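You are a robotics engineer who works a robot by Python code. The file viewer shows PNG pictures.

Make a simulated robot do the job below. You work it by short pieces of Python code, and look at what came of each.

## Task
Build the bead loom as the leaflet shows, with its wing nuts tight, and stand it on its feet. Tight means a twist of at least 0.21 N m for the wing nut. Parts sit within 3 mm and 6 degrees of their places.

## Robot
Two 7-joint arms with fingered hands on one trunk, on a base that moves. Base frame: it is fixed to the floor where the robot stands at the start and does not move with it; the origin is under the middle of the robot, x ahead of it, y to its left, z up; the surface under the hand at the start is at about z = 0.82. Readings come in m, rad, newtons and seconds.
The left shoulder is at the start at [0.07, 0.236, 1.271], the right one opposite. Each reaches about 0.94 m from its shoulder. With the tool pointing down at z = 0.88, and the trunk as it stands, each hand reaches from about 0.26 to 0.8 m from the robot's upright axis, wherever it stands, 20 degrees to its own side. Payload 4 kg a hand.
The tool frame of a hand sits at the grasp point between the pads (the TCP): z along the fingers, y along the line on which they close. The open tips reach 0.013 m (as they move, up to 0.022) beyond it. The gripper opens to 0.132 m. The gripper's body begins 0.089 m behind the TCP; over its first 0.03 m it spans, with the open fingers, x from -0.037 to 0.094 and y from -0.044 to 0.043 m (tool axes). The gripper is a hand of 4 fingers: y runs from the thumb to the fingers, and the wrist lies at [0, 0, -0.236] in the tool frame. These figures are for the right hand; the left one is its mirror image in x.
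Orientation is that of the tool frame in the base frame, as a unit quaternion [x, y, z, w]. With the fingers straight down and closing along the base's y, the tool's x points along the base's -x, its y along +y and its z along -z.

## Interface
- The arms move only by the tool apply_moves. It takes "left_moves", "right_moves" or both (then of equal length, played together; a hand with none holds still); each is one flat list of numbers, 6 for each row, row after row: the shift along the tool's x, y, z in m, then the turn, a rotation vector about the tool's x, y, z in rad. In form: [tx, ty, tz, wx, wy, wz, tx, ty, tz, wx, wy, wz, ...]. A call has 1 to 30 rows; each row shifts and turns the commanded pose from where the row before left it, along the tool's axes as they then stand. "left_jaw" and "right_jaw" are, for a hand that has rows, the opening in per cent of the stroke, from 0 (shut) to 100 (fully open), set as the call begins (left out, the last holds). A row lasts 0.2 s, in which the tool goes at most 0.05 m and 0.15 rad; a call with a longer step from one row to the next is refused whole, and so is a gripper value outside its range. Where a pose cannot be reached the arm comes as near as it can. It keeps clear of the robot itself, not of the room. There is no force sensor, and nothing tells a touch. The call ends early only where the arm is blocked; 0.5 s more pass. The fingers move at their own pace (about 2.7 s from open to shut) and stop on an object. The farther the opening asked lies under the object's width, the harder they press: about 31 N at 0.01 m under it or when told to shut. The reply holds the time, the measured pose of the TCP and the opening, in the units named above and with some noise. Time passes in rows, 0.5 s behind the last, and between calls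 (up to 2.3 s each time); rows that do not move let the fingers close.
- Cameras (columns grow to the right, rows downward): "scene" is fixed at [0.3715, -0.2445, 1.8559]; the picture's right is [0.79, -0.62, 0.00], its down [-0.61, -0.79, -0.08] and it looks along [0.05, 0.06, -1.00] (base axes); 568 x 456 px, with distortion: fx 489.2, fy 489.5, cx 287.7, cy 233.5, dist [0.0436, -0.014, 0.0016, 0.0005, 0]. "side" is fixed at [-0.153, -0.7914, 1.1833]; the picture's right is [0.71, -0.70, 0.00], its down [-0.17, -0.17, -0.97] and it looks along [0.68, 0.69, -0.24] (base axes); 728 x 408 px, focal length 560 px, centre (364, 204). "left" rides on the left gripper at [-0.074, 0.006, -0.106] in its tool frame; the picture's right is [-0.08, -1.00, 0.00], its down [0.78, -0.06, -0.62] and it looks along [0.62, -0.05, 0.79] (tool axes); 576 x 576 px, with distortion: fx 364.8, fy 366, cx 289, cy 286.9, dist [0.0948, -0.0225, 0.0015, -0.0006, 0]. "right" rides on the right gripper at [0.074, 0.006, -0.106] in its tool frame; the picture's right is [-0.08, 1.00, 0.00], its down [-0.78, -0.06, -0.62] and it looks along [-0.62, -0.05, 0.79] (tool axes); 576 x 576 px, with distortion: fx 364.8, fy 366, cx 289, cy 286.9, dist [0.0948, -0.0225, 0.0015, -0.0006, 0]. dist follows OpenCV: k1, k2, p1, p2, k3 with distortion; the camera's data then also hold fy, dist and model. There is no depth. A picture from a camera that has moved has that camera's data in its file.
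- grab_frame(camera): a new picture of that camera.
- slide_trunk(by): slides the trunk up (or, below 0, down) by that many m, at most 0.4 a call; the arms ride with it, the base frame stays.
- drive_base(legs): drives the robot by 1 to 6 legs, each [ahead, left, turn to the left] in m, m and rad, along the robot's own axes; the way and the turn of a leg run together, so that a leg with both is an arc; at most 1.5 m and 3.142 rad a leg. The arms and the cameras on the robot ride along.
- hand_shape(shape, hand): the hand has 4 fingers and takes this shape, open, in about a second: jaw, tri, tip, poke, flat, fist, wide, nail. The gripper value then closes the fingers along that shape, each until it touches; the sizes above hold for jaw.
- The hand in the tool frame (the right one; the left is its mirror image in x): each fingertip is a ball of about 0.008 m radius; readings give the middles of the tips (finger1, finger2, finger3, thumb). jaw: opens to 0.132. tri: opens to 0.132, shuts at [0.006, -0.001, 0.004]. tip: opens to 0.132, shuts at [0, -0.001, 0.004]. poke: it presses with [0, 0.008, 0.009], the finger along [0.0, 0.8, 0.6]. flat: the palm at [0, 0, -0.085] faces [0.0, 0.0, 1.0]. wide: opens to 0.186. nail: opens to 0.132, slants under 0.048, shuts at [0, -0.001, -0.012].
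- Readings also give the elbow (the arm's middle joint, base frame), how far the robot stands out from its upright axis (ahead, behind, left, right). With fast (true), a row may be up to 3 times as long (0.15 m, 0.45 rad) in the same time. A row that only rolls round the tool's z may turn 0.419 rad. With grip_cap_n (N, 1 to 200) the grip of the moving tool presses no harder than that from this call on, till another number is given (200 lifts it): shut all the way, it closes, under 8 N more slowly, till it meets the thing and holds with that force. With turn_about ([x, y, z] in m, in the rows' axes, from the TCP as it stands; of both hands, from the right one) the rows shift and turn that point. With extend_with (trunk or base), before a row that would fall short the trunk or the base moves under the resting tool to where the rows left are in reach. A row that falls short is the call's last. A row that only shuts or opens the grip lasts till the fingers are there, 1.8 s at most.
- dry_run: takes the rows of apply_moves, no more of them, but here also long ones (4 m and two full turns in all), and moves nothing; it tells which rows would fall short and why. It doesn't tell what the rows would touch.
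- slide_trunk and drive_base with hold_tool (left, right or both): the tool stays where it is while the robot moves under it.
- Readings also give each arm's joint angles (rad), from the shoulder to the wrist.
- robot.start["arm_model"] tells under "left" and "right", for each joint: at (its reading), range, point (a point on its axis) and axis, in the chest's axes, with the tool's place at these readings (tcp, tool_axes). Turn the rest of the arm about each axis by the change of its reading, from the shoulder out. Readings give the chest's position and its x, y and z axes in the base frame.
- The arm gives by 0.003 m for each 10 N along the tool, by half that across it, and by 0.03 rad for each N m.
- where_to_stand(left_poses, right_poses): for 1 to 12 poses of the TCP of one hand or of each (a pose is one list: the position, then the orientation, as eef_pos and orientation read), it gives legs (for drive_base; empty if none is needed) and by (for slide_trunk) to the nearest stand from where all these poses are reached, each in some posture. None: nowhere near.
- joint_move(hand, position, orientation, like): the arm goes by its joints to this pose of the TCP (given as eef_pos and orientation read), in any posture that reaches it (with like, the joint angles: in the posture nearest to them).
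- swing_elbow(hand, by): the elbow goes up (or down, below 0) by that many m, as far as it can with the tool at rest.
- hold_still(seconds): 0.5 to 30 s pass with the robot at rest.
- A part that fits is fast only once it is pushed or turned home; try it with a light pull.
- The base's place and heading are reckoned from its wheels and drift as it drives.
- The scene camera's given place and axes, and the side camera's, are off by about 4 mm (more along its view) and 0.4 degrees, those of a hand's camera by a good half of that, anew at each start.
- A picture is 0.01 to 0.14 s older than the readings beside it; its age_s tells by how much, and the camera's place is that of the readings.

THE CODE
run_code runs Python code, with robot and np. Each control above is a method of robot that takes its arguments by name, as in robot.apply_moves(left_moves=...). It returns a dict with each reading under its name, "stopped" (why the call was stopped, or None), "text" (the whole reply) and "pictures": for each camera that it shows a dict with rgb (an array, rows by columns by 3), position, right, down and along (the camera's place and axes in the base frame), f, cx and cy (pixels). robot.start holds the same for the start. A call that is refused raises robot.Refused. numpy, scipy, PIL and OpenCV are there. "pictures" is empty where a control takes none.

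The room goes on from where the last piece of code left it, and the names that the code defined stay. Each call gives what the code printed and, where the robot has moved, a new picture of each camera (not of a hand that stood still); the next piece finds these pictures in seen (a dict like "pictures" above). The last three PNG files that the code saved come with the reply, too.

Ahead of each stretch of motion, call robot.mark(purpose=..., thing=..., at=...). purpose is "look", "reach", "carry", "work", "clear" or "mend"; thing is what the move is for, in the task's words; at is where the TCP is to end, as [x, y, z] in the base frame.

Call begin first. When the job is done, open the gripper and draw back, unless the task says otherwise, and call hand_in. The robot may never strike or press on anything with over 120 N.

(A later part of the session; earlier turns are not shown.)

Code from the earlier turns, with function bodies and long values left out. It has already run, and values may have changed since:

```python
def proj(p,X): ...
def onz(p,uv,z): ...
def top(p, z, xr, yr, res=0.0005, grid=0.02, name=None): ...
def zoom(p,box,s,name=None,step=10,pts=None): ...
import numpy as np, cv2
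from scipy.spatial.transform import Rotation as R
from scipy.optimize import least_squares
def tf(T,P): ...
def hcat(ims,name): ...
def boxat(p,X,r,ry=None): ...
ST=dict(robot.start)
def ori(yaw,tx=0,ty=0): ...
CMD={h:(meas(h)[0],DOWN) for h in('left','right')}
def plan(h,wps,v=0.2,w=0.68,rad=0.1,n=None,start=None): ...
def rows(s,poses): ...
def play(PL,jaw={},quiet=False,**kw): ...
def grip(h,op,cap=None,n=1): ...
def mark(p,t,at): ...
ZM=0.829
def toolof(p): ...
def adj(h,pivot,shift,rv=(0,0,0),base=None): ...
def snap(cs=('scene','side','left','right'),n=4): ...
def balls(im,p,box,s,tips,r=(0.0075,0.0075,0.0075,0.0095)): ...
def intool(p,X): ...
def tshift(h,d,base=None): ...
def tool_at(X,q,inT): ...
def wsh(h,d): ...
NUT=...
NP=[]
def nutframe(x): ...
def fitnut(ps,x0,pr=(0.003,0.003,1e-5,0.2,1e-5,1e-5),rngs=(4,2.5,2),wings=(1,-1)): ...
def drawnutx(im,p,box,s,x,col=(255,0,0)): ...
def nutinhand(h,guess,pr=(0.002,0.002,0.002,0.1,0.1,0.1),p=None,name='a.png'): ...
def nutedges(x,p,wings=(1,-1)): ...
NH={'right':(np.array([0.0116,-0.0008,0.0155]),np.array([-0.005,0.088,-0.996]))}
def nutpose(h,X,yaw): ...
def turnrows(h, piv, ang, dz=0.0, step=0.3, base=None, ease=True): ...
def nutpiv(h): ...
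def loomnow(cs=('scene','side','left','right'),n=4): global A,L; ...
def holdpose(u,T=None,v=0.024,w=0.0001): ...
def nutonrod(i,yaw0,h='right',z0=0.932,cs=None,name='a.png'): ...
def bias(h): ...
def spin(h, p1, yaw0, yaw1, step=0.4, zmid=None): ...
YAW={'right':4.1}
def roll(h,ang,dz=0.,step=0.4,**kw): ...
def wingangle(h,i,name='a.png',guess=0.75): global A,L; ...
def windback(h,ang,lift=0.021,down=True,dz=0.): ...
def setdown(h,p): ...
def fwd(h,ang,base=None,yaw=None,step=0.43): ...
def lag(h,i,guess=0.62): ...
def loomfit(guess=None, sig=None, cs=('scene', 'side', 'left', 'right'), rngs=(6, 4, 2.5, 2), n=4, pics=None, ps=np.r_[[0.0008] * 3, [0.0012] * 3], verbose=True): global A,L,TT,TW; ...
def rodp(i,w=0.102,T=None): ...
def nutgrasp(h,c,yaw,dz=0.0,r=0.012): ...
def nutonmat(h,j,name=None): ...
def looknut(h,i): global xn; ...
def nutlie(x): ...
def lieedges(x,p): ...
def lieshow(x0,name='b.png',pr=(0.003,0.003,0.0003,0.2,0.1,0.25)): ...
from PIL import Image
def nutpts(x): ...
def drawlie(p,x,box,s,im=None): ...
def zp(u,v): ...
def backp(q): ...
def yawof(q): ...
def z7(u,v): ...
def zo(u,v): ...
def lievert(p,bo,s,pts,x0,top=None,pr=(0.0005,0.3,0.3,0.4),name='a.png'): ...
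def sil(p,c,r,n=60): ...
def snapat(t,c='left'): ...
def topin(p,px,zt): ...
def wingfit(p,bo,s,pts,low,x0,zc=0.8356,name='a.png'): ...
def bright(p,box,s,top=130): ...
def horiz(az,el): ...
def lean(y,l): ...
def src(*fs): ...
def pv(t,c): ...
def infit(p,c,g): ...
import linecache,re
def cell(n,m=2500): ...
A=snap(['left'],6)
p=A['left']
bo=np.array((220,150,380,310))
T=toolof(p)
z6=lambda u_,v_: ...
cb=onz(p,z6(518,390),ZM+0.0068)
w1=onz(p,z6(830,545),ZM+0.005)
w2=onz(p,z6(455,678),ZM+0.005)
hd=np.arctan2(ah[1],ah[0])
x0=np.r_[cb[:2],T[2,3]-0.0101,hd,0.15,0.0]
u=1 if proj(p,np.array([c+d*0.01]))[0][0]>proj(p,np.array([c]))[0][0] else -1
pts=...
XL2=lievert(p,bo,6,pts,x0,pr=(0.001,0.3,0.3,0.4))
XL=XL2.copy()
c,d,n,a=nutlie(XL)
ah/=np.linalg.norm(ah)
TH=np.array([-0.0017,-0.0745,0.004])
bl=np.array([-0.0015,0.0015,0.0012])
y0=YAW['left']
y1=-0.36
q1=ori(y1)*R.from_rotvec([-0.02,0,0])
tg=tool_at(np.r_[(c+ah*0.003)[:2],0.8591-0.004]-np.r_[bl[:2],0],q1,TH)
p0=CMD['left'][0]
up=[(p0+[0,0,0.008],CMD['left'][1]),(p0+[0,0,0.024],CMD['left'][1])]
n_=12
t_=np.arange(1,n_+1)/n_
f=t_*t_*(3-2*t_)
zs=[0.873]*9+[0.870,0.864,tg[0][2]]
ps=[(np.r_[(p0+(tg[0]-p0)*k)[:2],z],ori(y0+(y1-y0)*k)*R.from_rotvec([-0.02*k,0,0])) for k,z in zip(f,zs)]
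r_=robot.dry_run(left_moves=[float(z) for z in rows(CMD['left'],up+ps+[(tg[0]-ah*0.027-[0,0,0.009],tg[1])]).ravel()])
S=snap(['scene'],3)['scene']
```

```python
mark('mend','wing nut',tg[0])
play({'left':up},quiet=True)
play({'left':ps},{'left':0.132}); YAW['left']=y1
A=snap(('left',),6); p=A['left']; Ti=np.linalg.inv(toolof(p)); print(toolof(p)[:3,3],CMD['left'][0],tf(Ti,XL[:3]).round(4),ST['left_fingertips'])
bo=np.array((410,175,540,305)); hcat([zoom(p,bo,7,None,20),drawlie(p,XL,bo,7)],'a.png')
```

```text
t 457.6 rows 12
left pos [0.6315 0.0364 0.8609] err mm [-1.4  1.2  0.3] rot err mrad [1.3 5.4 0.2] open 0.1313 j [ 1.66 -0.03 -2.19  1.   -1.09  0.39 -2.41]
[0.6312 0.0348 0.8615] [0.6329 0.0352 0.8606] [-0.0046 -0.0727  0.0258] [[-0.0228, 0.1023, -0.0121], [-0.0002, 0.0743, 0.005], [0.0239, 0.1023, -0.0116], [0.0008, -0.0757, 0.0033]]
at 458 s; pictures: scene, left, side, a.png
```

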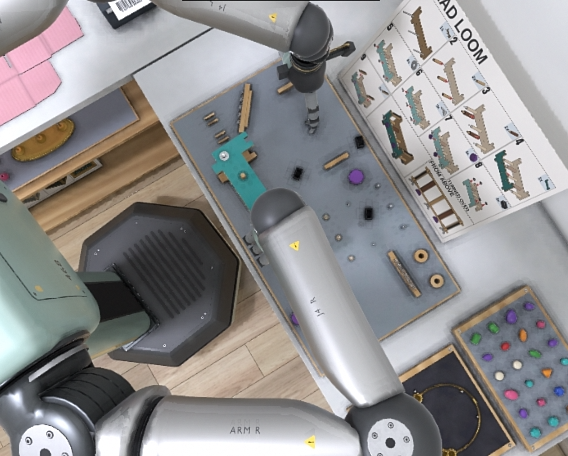

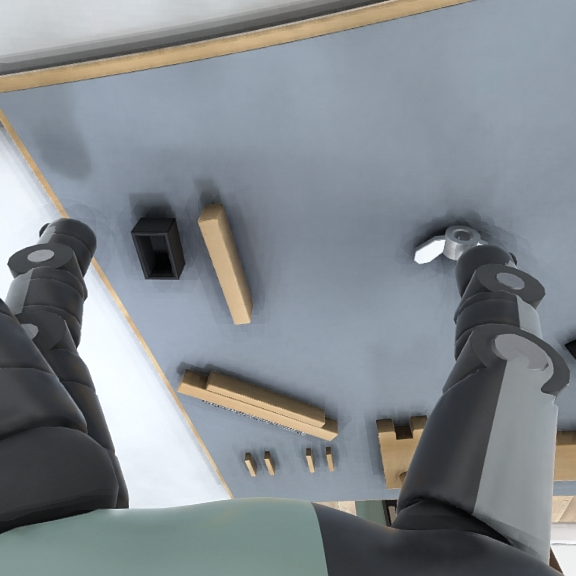

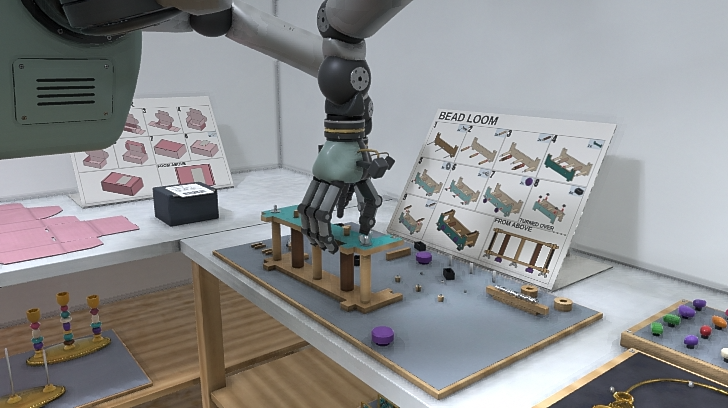

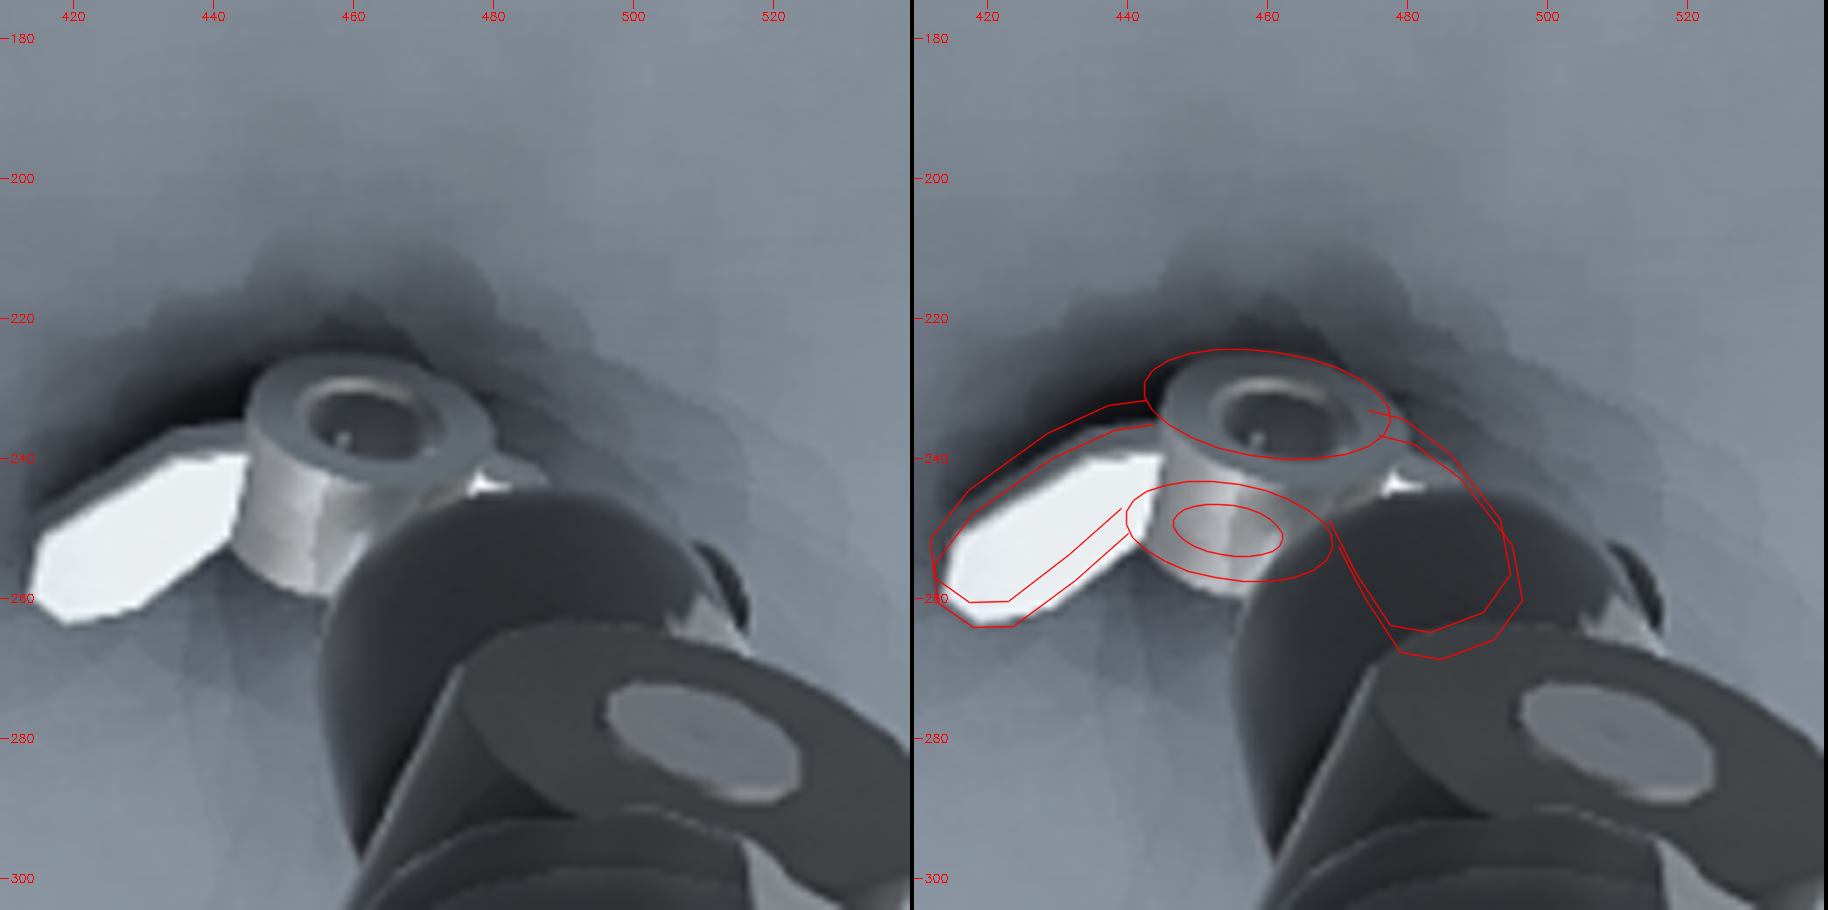

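```python
T=toolof(p); zz=lambda u_,v_: np.array([bo[0]+u_/7-0.5,bo[1]+v_/7-0.5])
rim=[zz(*q_) for q_ in ((247,405),(275,370),(345,354),(420,366),(478,400),(495,437),(470,475),(400,487),(320,476),(265,445))]
c,d,n,a=nutlie(XL); u=1 if proj(p,np.array([c+d*0.01]))[0][0]<proj(p,np.array([c]))[0][0] else -1
wp={(u*10.3,2.2):(172,458),(u*16,9.5):(42,535),(u*15.6,14.6):(32,593),(u*12.7,16.2):(67,622),(u*8.7,14.4):(140,608)}
def res(x):
    c,d,n,a=nutlie(x); n=n*np.sign(n[2]); r=[]
    for k,q_ in wp.items(): r+=list(0.6*(proj(p,np.array([c+k[0]*d*0.001+k[1]*a*0.001+NUT['t']*n]))[0]-zz(*q_)))
    an=np.linspace(0,2*np.pi,720); E=proj(p,c+0.0065*(np.outer(np.cos(an),d)+np.outer(np.sin(an),n)))
    r+=[np.linalg.norm(E-q_,axis=1).min() for q_ in rim]
    return np.r_[r,(x[2]-0.8345)/0.0004]
x0=XL.copy(); x0[4]=0.1
s_=least_squares(res,x0,x_scale=[.001,.001,.001,.1,.1,.1],diff_step=None); XL=s_.x; print(XL.round(4),np.abs(s_.fun).round(1))
c,d,n,a=nutlie(XL); print('base in tool',tf(Ti,c).round(4),'axis',(Ti[:3,:3]@a).round(3),'tips z',[(c+s*0.0156*d+0.0146*a)[2].round(4) for s in(1,-1)])
im=drawlie(p,XL,bo,7); balls(im,p,bo,7,[tf(T,TH)],(0.0095,)); Image.fromarray(im).save('a.png')
p0_=snapat(435.5); T0=toolof(p0_); print('thumb now',tf(T,TH).round(4),'then',tf(T0,TH).round(4))
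```

```text
[ 0.6085 -0.0351  0.8346  2.8889  0.1271  0.1844] [0.  0.7 0.1 0.  0.  0.3 0.7 0.1 0.7 0.2 0.2 0.4 0.1 0.3 0.6 0.4 0.1 0.5 0.  0.4 0.1]
base in tool [-0.0037 -0.0739  0.0255] axis [ 0.985 -0.111  0.131] tips z [np.float64(0.8355), np.float64(0.8299)]
thumb now [ 0.6064 -0.0354  0.856 ] then [ 0.6135 -0.0148  0.8561]
at 458 s; pictures: a.png
```

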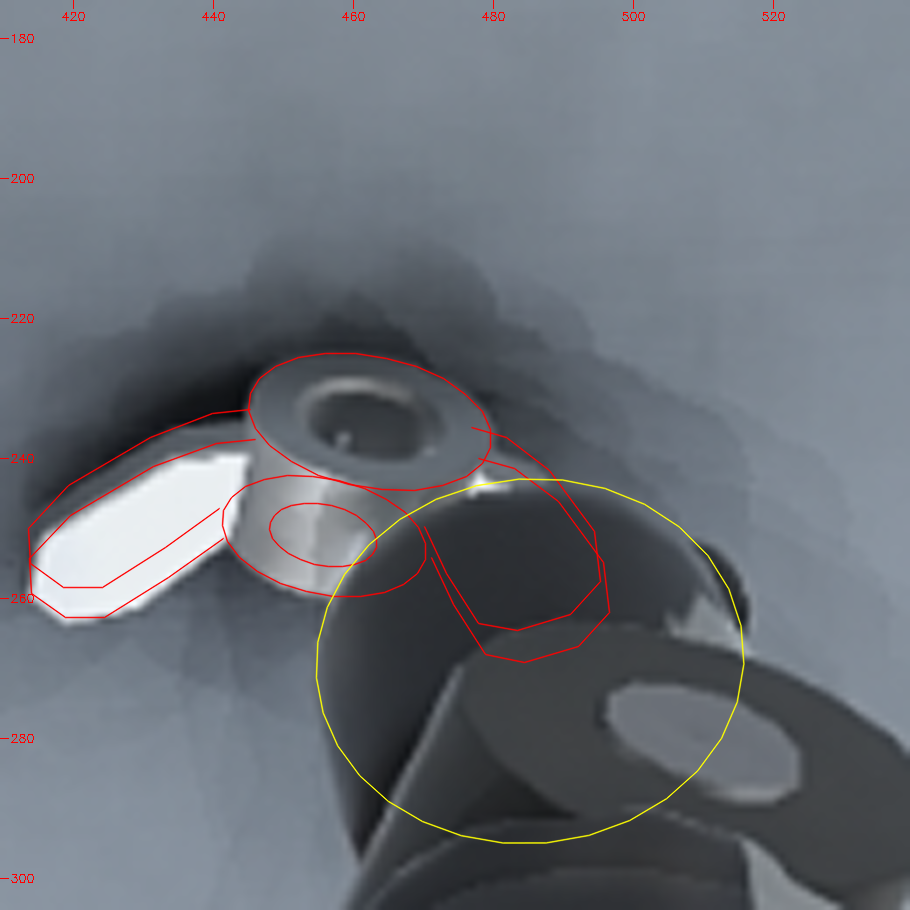

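```python
c,d,n,a=nutlie(XL); ah=np.array([a[0],a[1],0]); ah/=np.linalg.norm(ah); b=CMD['left']
ps=[(b[0]-ah*s*0.001-np.array([0,0,z*0.001]),b[1]) for s,z in ((-0.8,4.0),(-0.8,5.7),(23.2,7.9),(26.2,5),(26.2,-5))]
mark('mend','wing nut',ps[-1][0])
play({'left':ps})
A=snap(('left',),3)
zoom(A['left'],(370,200,540,370),6,'a.png')
print(toolof(A['left'])[:3,3], ST['left_fingertips'])
```

```text
t 459.1 rows 5
left pos [0.6574 0.0313 0.8662] err mm [-0.9  2.6  0.6] rot err mrad [ 1.3  5.5 -4.1] open 0.1314 j [ 1.64 -0.13 -2.26  0.79 -1.09  0.51 -2.48]
[0.6572 0.0281 0.8669] [[-0.0228, 0.1023, -0.0121], [-0.0002, 0.0743, 0.005], [0.0239, 0.1023, -0.0116], [0.0008, -0.0757, 0.0033]]
at 459 s; pictures: scene, left, side, a.png
```

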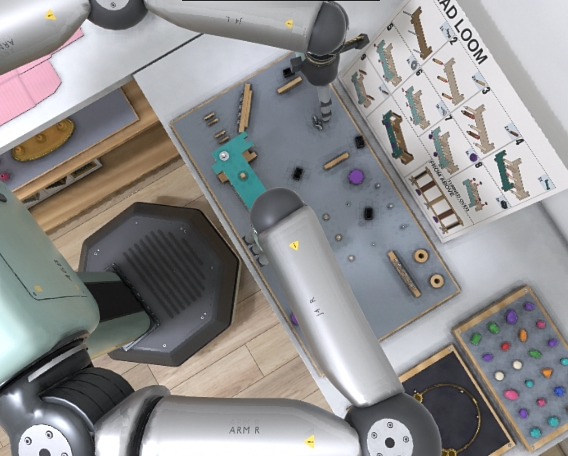

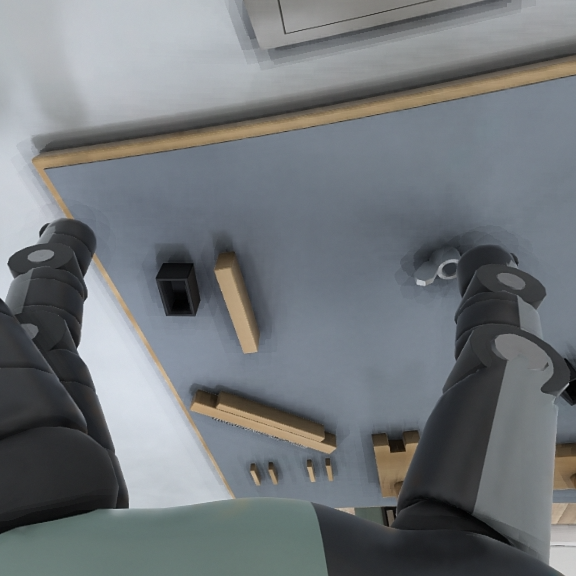

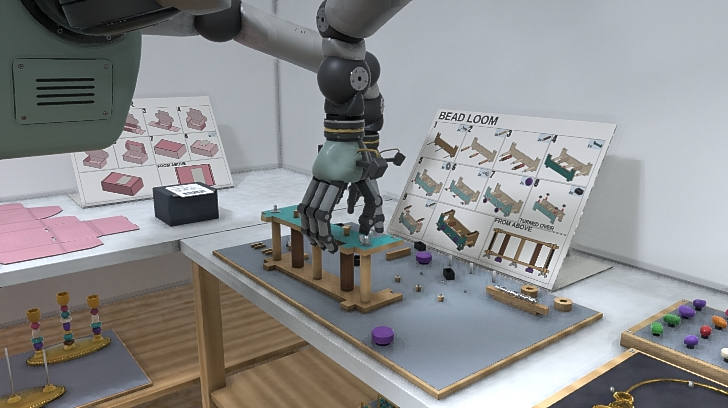

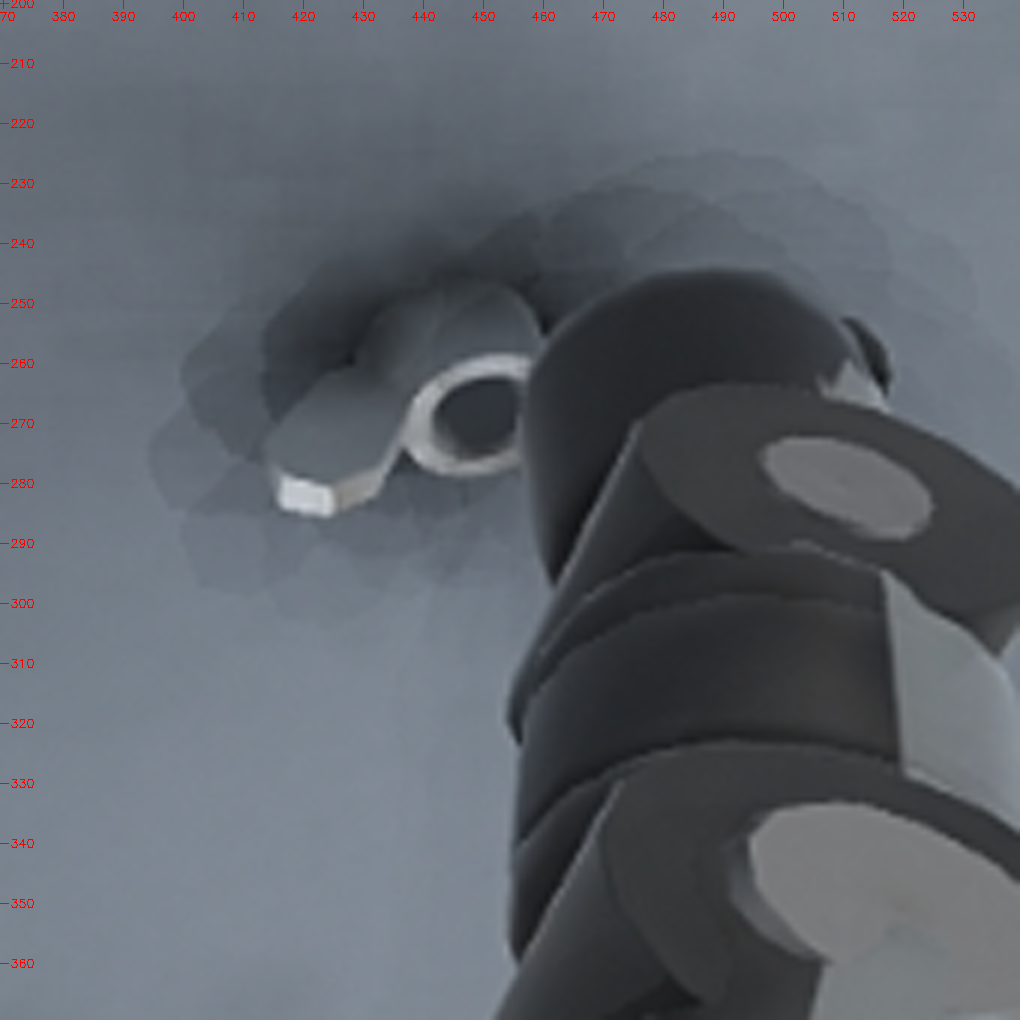

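```python
A=snap(('left','scene'),5); p=A['left']
z6=lambda u_,v_: np.array([370+u_/6-0.5,200+v_/6-0.5])
ctop=onz(p,z6(485,415),0.828+0.0087); wl=onz(p,z6(305,497),0.828+0.0155); yw=np.arctan2(*(wl-ctop)[1::-1]); print(ctop,yw)
xf=fitnut([p],np.r_[ctop[:2],0.828,yw,0,0],(0.002,0.002,0.0002,0.1,1e-5,1e-5),rngs=(3,2),wings=(1,)); print(xf)
box=boxat(p,xf[:3]+[0,0,0.008],50,50); im1=drawnutx(zoom(p,box,6,None,20),p,box,6,xf)
S=A['scene']; box=boxat(S,xf[:3],20,20); im2=drawnutx(zoom(S,box,15,None,10),S,box,15,xf); hcat([im1,im2],'a.png')
```

```text
[ 0.6154 -0.038   0.8367] 1.4729380322783163
  fit: [('left', 46, 0.49)]
[ 0.6152 -0.0376  0.828   1.4701  0.     -0.    ]
at 459 s; pictures: a.png
```

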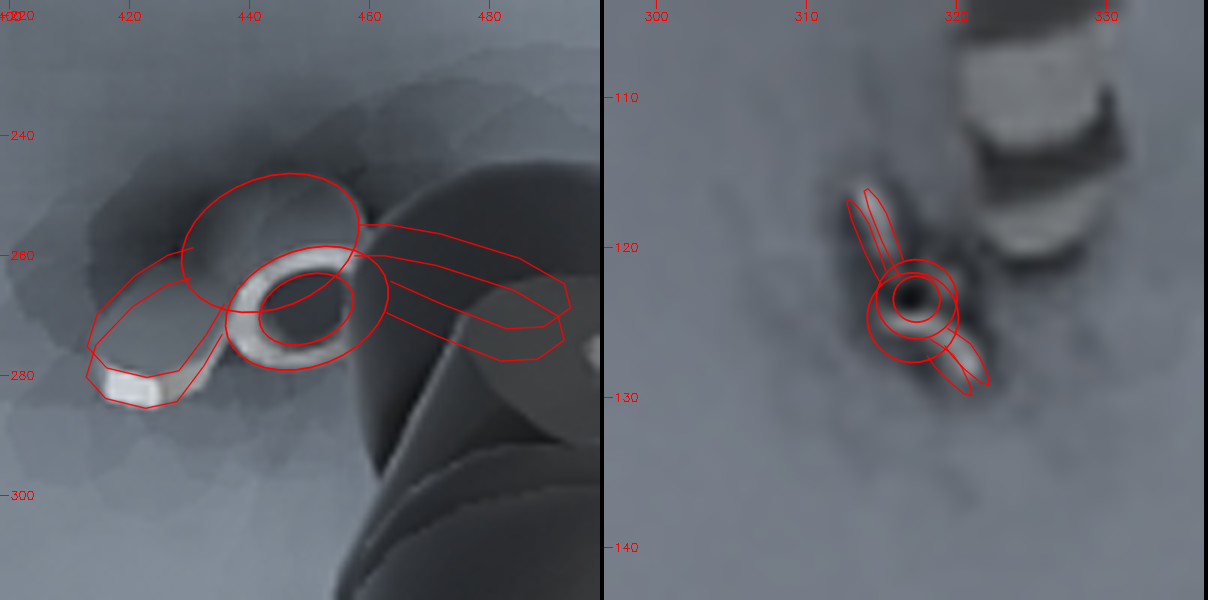

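```python
h='left'; NP[0]=(np.r_[0.6150,-0.0374,ZM],1.45); yawg=1.45; bl=np.array([-0.0016,0.0015,0.0008])
hv=nutgrasp(h,NP[0][0]-bl,yawg,0.018,r=0.0113); p0=CMD[h][0]; y0=YAW[h]
n_=13; t_=np.arange(1,n_+1)/n_; f=t_*t_*(3-2*t_)
ps=[(p0+(hv[0]-p0)*k+[0,0,0.014*np.sin(np.pi*tt)**0.6],ori(y0+(yawg-y0)*k)*R.from_rotvec([-0.02*(1-k),0,0])) for k,tt in zip(f,np.minimum(t_,0.9999999))]
ps[-1]=hv
r_=robot.dry_run(left_moves=[float(z) for z in rows(CMD[h],ps+[(hv[0]-[0,0,0.02],hv[1])]).ravel()]); print(r_['text']); assert 'every row' in r_['text']
mark('reach','wing nut',hv[0]-[0,0,0.019])
play({h:ps},{h:0.015},grip_cap_n=10,fast=True); YAW[h]=yawg
A=snap(('left',),5)
c,d,im=nutonmat(h,0); Image.fromarray(im).save('a.png'); print(toolof(A['left'])[:3,3],CMD['left'][0])
```

```text
every row is in reach
left fingertips at the last pose, as now bent (base frame): [[0.516, -0.014, 0.855], [0.541, -0.04, 0.838], [0.51, -0.059, 0.855], [0.69, -0.058, 0.84]]
t 462.5 rows 13
left pos [ 0.6156 -0.0492  0.8621] err mm [-0.1  1.  -0.3] rot err mrad [ 3.   2.7 -2.4] open 0.0151 j [ 1.53 -0.21 -1.95  0.72 -1.29  0.25 -0.72]
  fit: [('left', 68, 0.22)]
  fit: [('left', 68, 0.21)]
left [ 0.615  -0.0359  0.8289  1.4567  0.      0.    ] in tool [-0.0133  0.0022  0.034 ] wing [-1.     0.009  0.003] [-0.0004  0.0155  0.0052 -0.0004 -0.0175  0.0041]
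[ 0.6156 -0.0495  0.8628] [ 0.6157 -0.0502  0.8624]
at 463 s; pictures: scene, left, side, a.png
```

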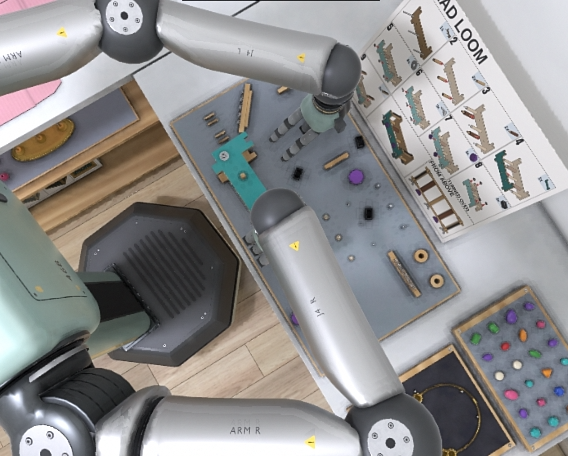

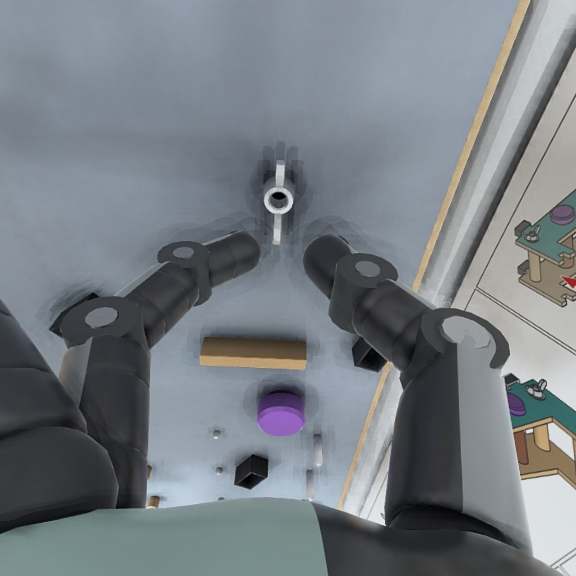

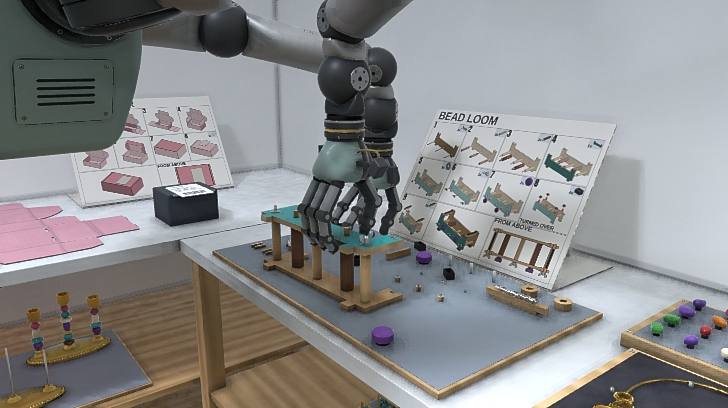

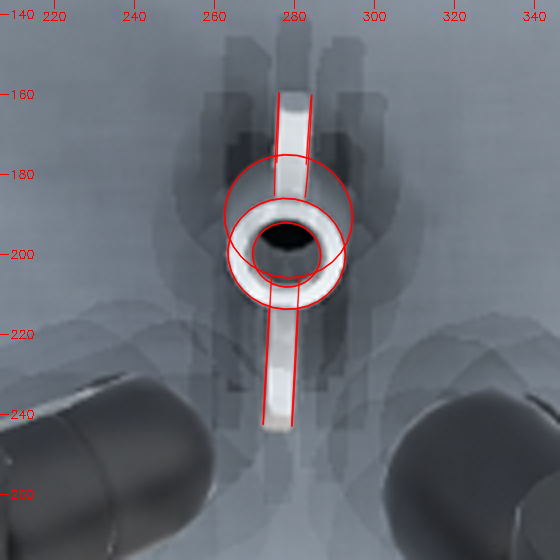

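```python
b=CMD[h]; ps=[tshift(h,[-0.0021*k,0.0027*k,z],b) for k,z in ((0.9,0.005),(1,0.012),(1,0.017),(1,0.0190))]
play({h:ps})
A=snap(('left',),4); p=A['left']; T=toolof(p)
def nutnow():
    xf=fitnut([p],np.r_[0.615,-0.0359,T[2,3]-0.0158,1.4567,0,0],(0.002,0.002,0.001,0.03,1e-5,1e-5),rngs=(5,3,2)); ci=intool(p,xf[:3]); print(xf.round(4),ci.round(4),T[:3,3].round(4),ST['left_fingertips'])
    box=np.array([230,175,335,290]); Image.fromarray(drawnutx(zoom(p,box,7,None,20),p,box,7,xf)).save('a.png'); return ci
ci=nutnow()
```

```text
t 463.6 rows 4
left pos [ 0.6131 -0.0463  0.8449] err mm [-0.2  1.5  1.5] rot err mrad [ 3.   2.7 -2.4] open 0.015 j [ 1.5  -0.2  -1.96  0.72 -1.26  0.23 -0.72]
  fit: [('left', 68, 0.21)]
[ 0.615  -0.0365  0.8295  1.4579  0.      0.    ] [-0.012  -0.0012  0.0161] [ 0.6124 -0.0483  0.8456] [[-0.0229, 0.1038, -0.0123], [-0.0004, 0.0155, 0.0052], [0.0231, 0.1028, -0.0126], [0.0002, -0.0169, 0.0042]]
at 464 s; pictures: scene, left, side, a.png
```

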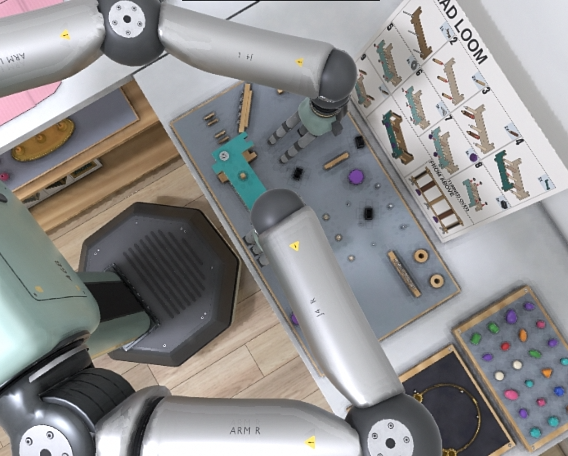

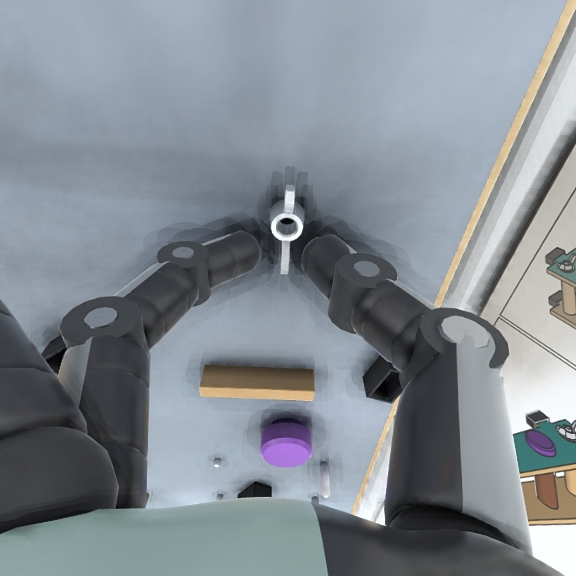

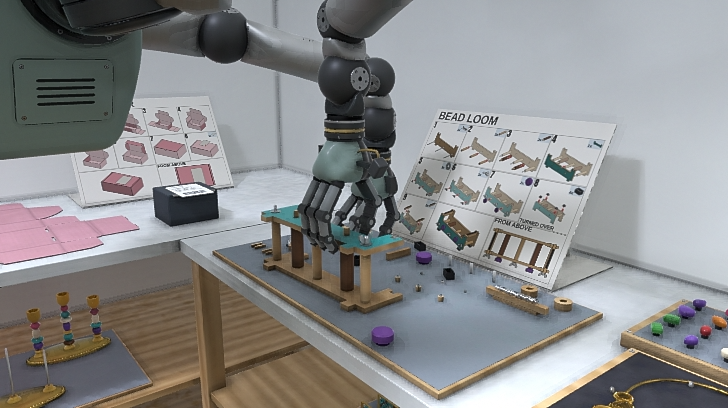

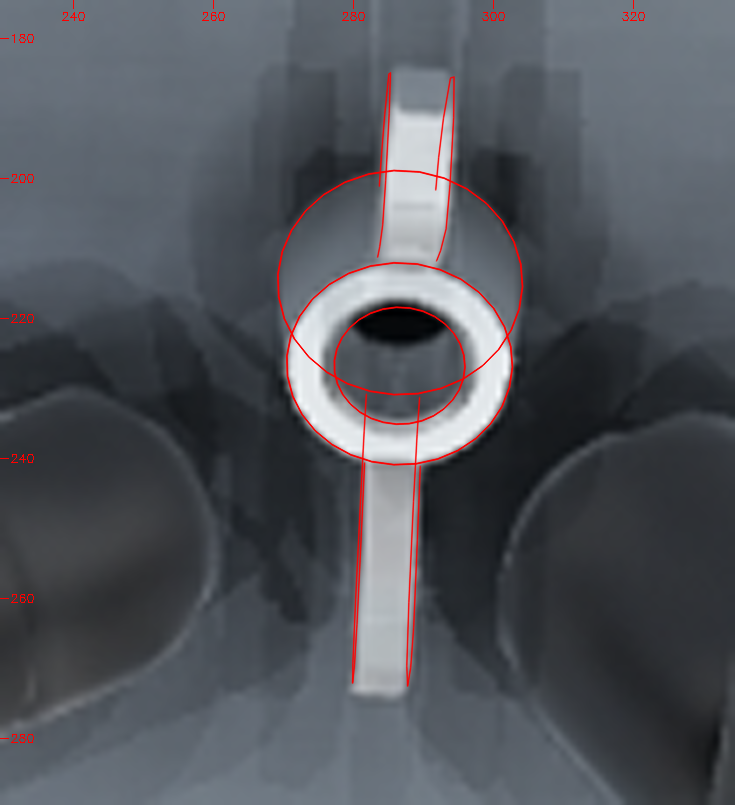

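```python
NH['left']=(np.array([-0.0120,-0.0007,0.0161]),np.array([0.0,0.09,-0.996]))
yawr=1.6; bl=np.array([-0.0012,0.0012,0.0])
hv=nutpose(h,rodp(-1,0.1025+0.004)-bl,yawr); print(hv[0])
tg=tshift(h,[-0.0004,-0.0013,0.0])
P,q=tg
wps=[(P+[0,0,0.016],q,0.04),(P+[-0.008,0.003,0.07],q,0.12),(np.array([0.565,-0.035,0.958]),ori(1.5),0.14),(hv[0]+[0.012,0,0.004],hv[1],0.14),(hv[0],hv[1],0.06)]
xx=plan(h,wps,v=0.14,rad=0.04,start=tg); print(len(xx))
r_=robot.dry_run(left_moves=[float(z) for z in rows(CMD[h],[tg]+xx).ravel()]); print(r_['text']); assert 'every row' in r_['text']
mark('reach','wing nut',P)
play({h:[tg]},quiet=True)
grip(h,0.0,10)
A=snap(('left',),1); p=A['left']; T=toolof(p)
xf=fitnut([p],np.r_[tf(T,[-0.0122,-0.0007,0.0161]),1.45,0,0],(0.002,0.002,0.0005,0.05,0.05,0.05),rngs=(7,5,3,2),wings=(-1,)); ci=intool(p,xf[:3]); print(ci.round(4))
zoom(p,(230,175,335,290),7,'b.png',20)
f=np.array(ST['left_fingertips']); dd=f[1,1]-f[3,1]; print('d',dd)
if dd>0.0138 and ci[0]>-0.0135:
    mark('carry','wing nut',hv[0]); play({'left':xx}); YAW[h]=yawr
    f=np.array(ST['left_fingertips']); print('d',f[1,1]-f[3,1],f)
    A=snap(['left'],1); zoom(A['left'],(230,175,335,290),7,'a.png',20)
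else:
    mark('mend','wing nut',P); grip(h,0.015)
```

```text
[ 0.4158 -0.0075  0.9608]
13
every row is in reach
left fingertips at the last pose, as now bent (base frame): [[0.312, 0.014, 0.982], [0.399, -0.006, 0.958], [0.315, -0.032, 0.982], [0.431, -0.005, 0.956]]
t 465.6 rows 1
left pos [ 0.614  -0.0451  0.844 ] err mm [-0.6  2.4  0.6] rot err mrad [ 1.5  1.3 -2.4] open 0.0 j [ 1.5  -0.2  -1.96  0.72 -1.26  0.23 -0.72]
[[-0.023   0.092  -0.0032]
 [-0.0004  0.0058  0.0054]
 [ 0.0232  0.0903 -0.0026]
 [-0.0002 -0.01    0.0024]]
  fit: [('left', 59, 0.15)]
[-0.0111 -0.0013  0.0157]
d 0.0158
t 468.7 rows 13
left pos [ 0.4156 -0.0076  0.9629] err mm [-0.2 -0.1  2.1] rot err mrad [-0.1 -1.   0.5] open 0.0 j [ 1.88  0.17 -1.91  1.9  -1.19  0.29  0.18]
d 0.0158 [[-0.0225  0.078   0.0029]
 [-0.0004  0.0058  0.0054]
 [ 0.0235  0.0781  0.0044]
 [-0.0002 -0.01    0.0024]]
at 469 s; pictures: scene, left, side, b.png, a.png
```

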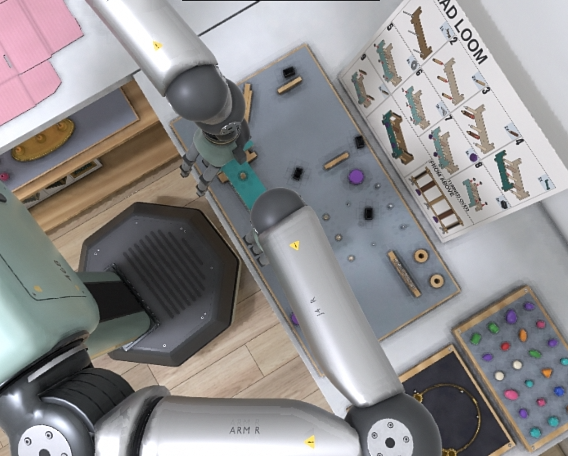

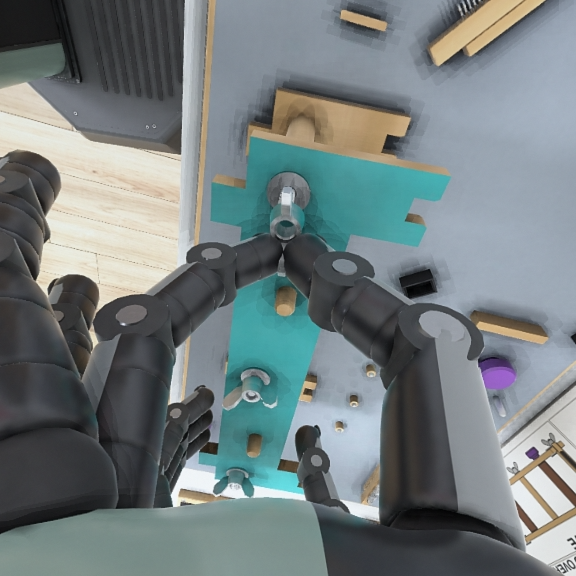

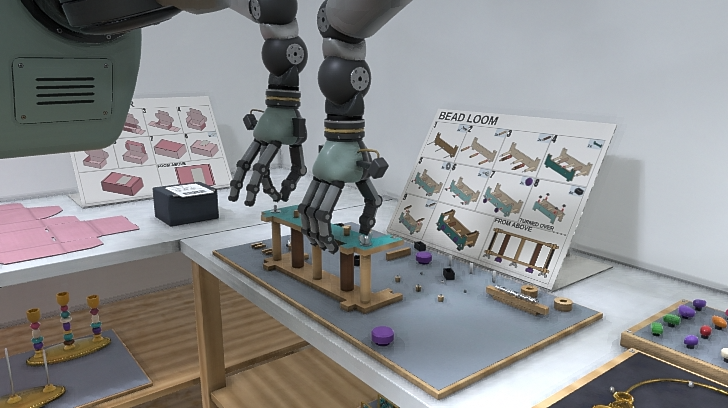

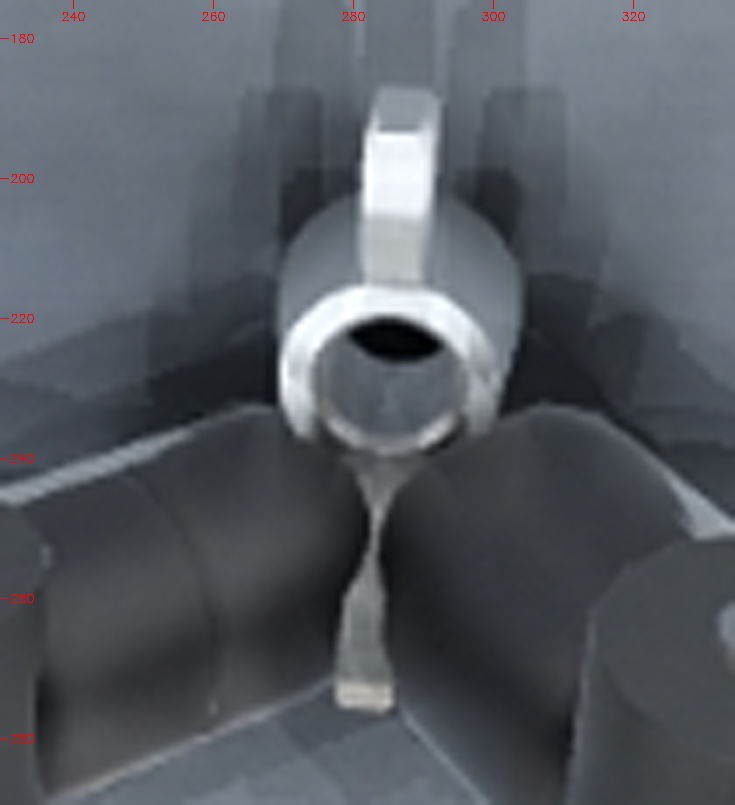

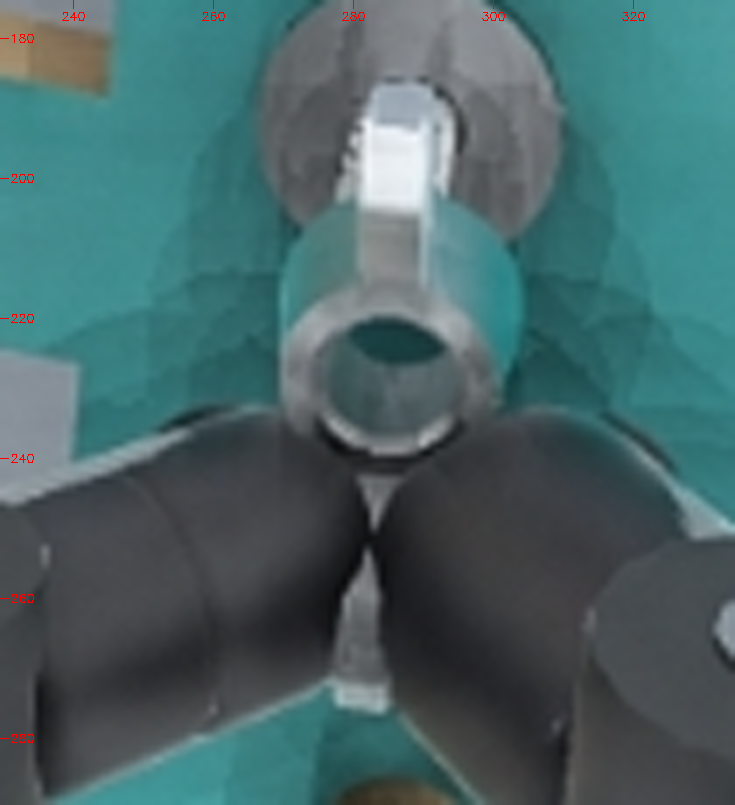

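```python
p=A['left']; T=toolof(p)
xf=fitnut([p],np.r_[tf(T,[-0.0112,-0.0013,0.0157]),1.6,0,0],(0.002,0.002,0.0003,0.05,0.08,0.08),rngs=(4,3,2),wings=(-1,)); c,d,n,a=nutframe(xf)
NH['left']=(intool(p,c),T[:3,:3].T@a); print(NH['left'])
looknut('left',-1); print(ST['t'],rodp(-1,0.1025))
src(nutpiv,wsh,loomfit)
```

```text
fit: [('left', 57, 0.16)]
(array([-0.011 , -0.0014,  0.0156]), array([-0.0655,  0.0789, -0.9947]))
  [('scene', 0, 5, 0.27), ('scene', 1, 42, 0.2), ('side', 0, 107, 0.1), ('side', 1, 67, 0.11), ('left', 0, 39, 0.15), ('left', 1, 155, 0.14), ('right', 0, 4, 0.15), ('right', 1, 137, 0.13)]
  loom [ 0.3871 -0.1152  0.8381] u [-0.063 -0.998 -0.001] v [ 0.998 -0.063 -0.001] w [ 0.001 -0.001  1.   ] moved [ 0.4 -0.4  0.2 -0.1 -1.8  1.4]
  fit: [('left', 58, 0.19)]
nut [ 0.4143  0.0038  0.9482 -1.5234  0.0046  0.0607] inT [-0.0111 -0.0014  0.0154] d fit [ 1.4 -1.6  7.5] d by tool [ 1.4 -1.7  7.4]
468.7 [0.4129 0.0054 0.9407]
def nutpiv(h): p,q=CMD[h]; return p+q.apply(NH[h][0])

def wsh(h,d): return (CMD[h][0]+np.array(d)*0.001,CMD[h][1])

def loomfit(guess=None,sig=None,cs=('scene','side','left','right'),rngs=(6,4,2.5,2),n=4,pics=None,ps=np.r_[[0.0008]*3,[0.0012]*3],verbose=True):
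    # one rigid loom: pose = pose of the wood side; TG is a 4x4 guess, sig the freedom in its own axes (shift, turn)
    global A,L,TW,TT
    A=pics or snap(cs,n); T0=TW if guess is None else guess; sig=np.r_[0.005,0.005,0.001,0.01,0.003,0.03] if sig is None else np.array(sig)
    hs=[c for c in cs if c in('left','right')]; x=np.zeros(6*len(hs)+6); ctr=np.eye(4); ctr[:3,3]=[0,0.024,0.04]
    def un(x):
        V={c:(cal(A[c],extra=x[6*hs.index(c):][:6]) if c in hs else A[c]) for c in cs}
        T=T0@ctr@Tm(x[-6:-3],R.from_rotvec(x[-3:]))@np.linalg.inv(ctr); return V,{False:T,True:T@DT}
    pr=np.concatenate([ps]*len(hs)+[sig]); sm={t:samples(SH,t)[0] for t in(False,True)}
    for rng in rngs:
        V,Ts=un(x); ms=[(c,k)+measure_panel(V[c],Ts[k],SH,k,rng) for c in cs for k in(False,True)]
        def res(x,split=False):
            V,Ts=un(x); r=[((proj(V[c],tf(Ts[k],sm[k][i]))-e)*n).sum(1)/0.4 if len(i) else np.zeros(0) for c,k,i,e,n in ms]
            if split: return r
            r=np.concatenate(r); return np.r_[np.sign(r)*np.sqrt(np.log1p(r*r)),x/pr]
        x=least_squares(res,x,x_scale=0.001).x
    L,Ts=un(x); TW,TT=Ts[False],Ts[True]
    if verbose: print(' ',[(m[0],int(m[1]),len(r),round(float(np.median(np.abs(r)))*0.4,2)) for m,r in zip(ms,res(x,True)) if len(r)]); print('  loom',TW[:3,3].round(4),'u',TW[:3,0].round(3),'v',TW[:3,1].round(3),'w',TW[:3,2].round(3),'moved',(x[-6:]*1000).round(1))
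at 469 s; pictures: a.png, b.png
```

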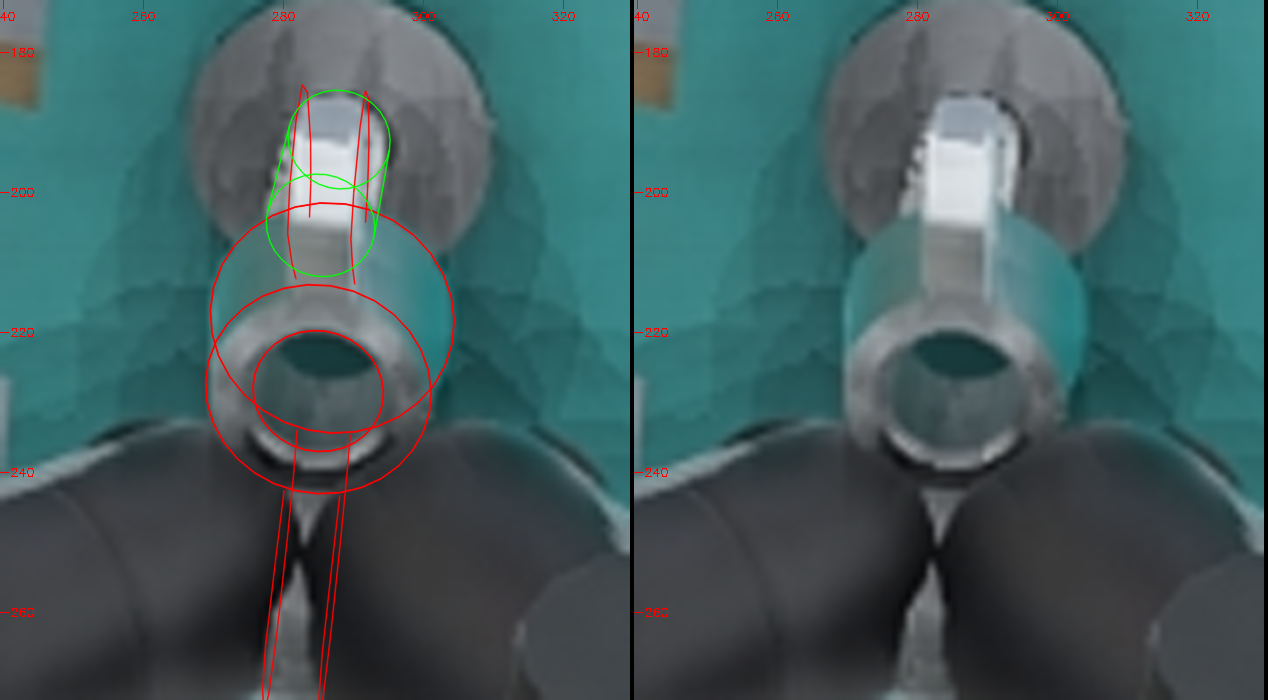

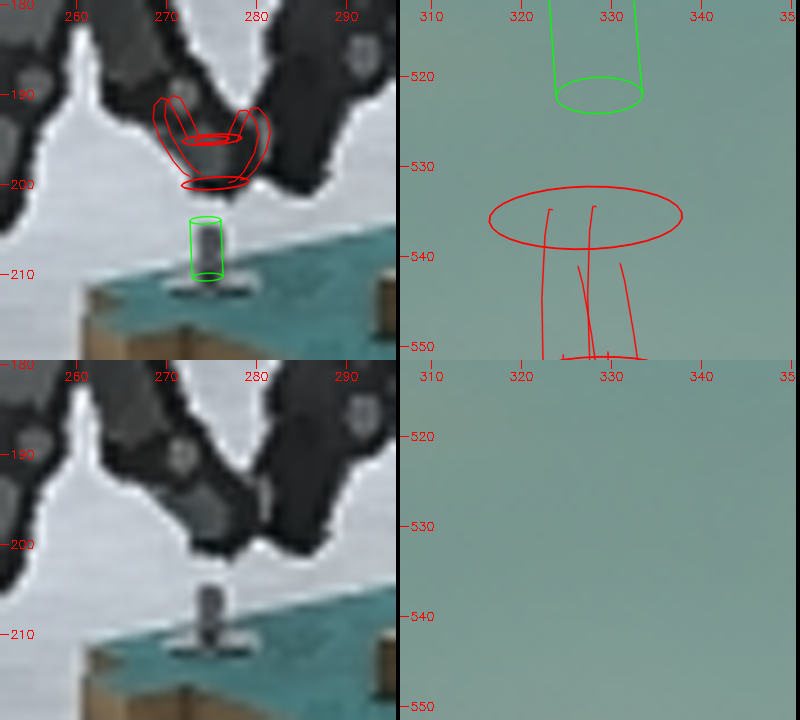

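```python
piv=nutpiv(h)
tg=adj(h,piv,np.array([-1.4,1.7,-5.5])*0.001,[0.05,0,0])
mid=adj(h,piv,np.array([-1.3,1.55,-2.5])*0.001,[0.04,0,0])
mark('carry','wing nut',tg[0])
play({h:[mid,tg]})
looknut('left',-1)
```

```text
t 470.4 rows 2
left pos [ 0.4137 -0.0048  0.9549] err mm [-0.7  1.8  0.2] rot err mrad [-4.7 -0.3  2.7] open 0.0 j [ 1.88  0.13 -1.92  1.88 -1.22  0.29  0.19]
  [('scene', 0, 5, 0.16), ('scene', 1, 40, 0.22), ('side', 0, 107, 0.09), ('side', 1, 54, 0.11), ('left', 0, 38, 0.18), ('left', 1, 139, 0.13), ('right', 0, 4, 0.09), ('right', 1, 140, 0.15)]
  loom [ 0.3872 -0.1152  0.838 ] u [-0.063 -0.998  0.   ] v [ 0.998 -0.063 -0.001] w [0.001 0.    1.   ] moved [-0.   0.1 -0.1  0.3 -0.8 -0.2]
  fit: [('left', 59, 0.22)]
nut [ 0.4126  0.0057  0.9409 -1.527   0.0065  0.005 ] inT [-0.0112 -0.0014  0.0154] d fit [-0.4  0.3  0.4] d by tool [-0.4  0.1  0.2]
at 470 s; pictures: scene, left, side, a.png, b.png
```

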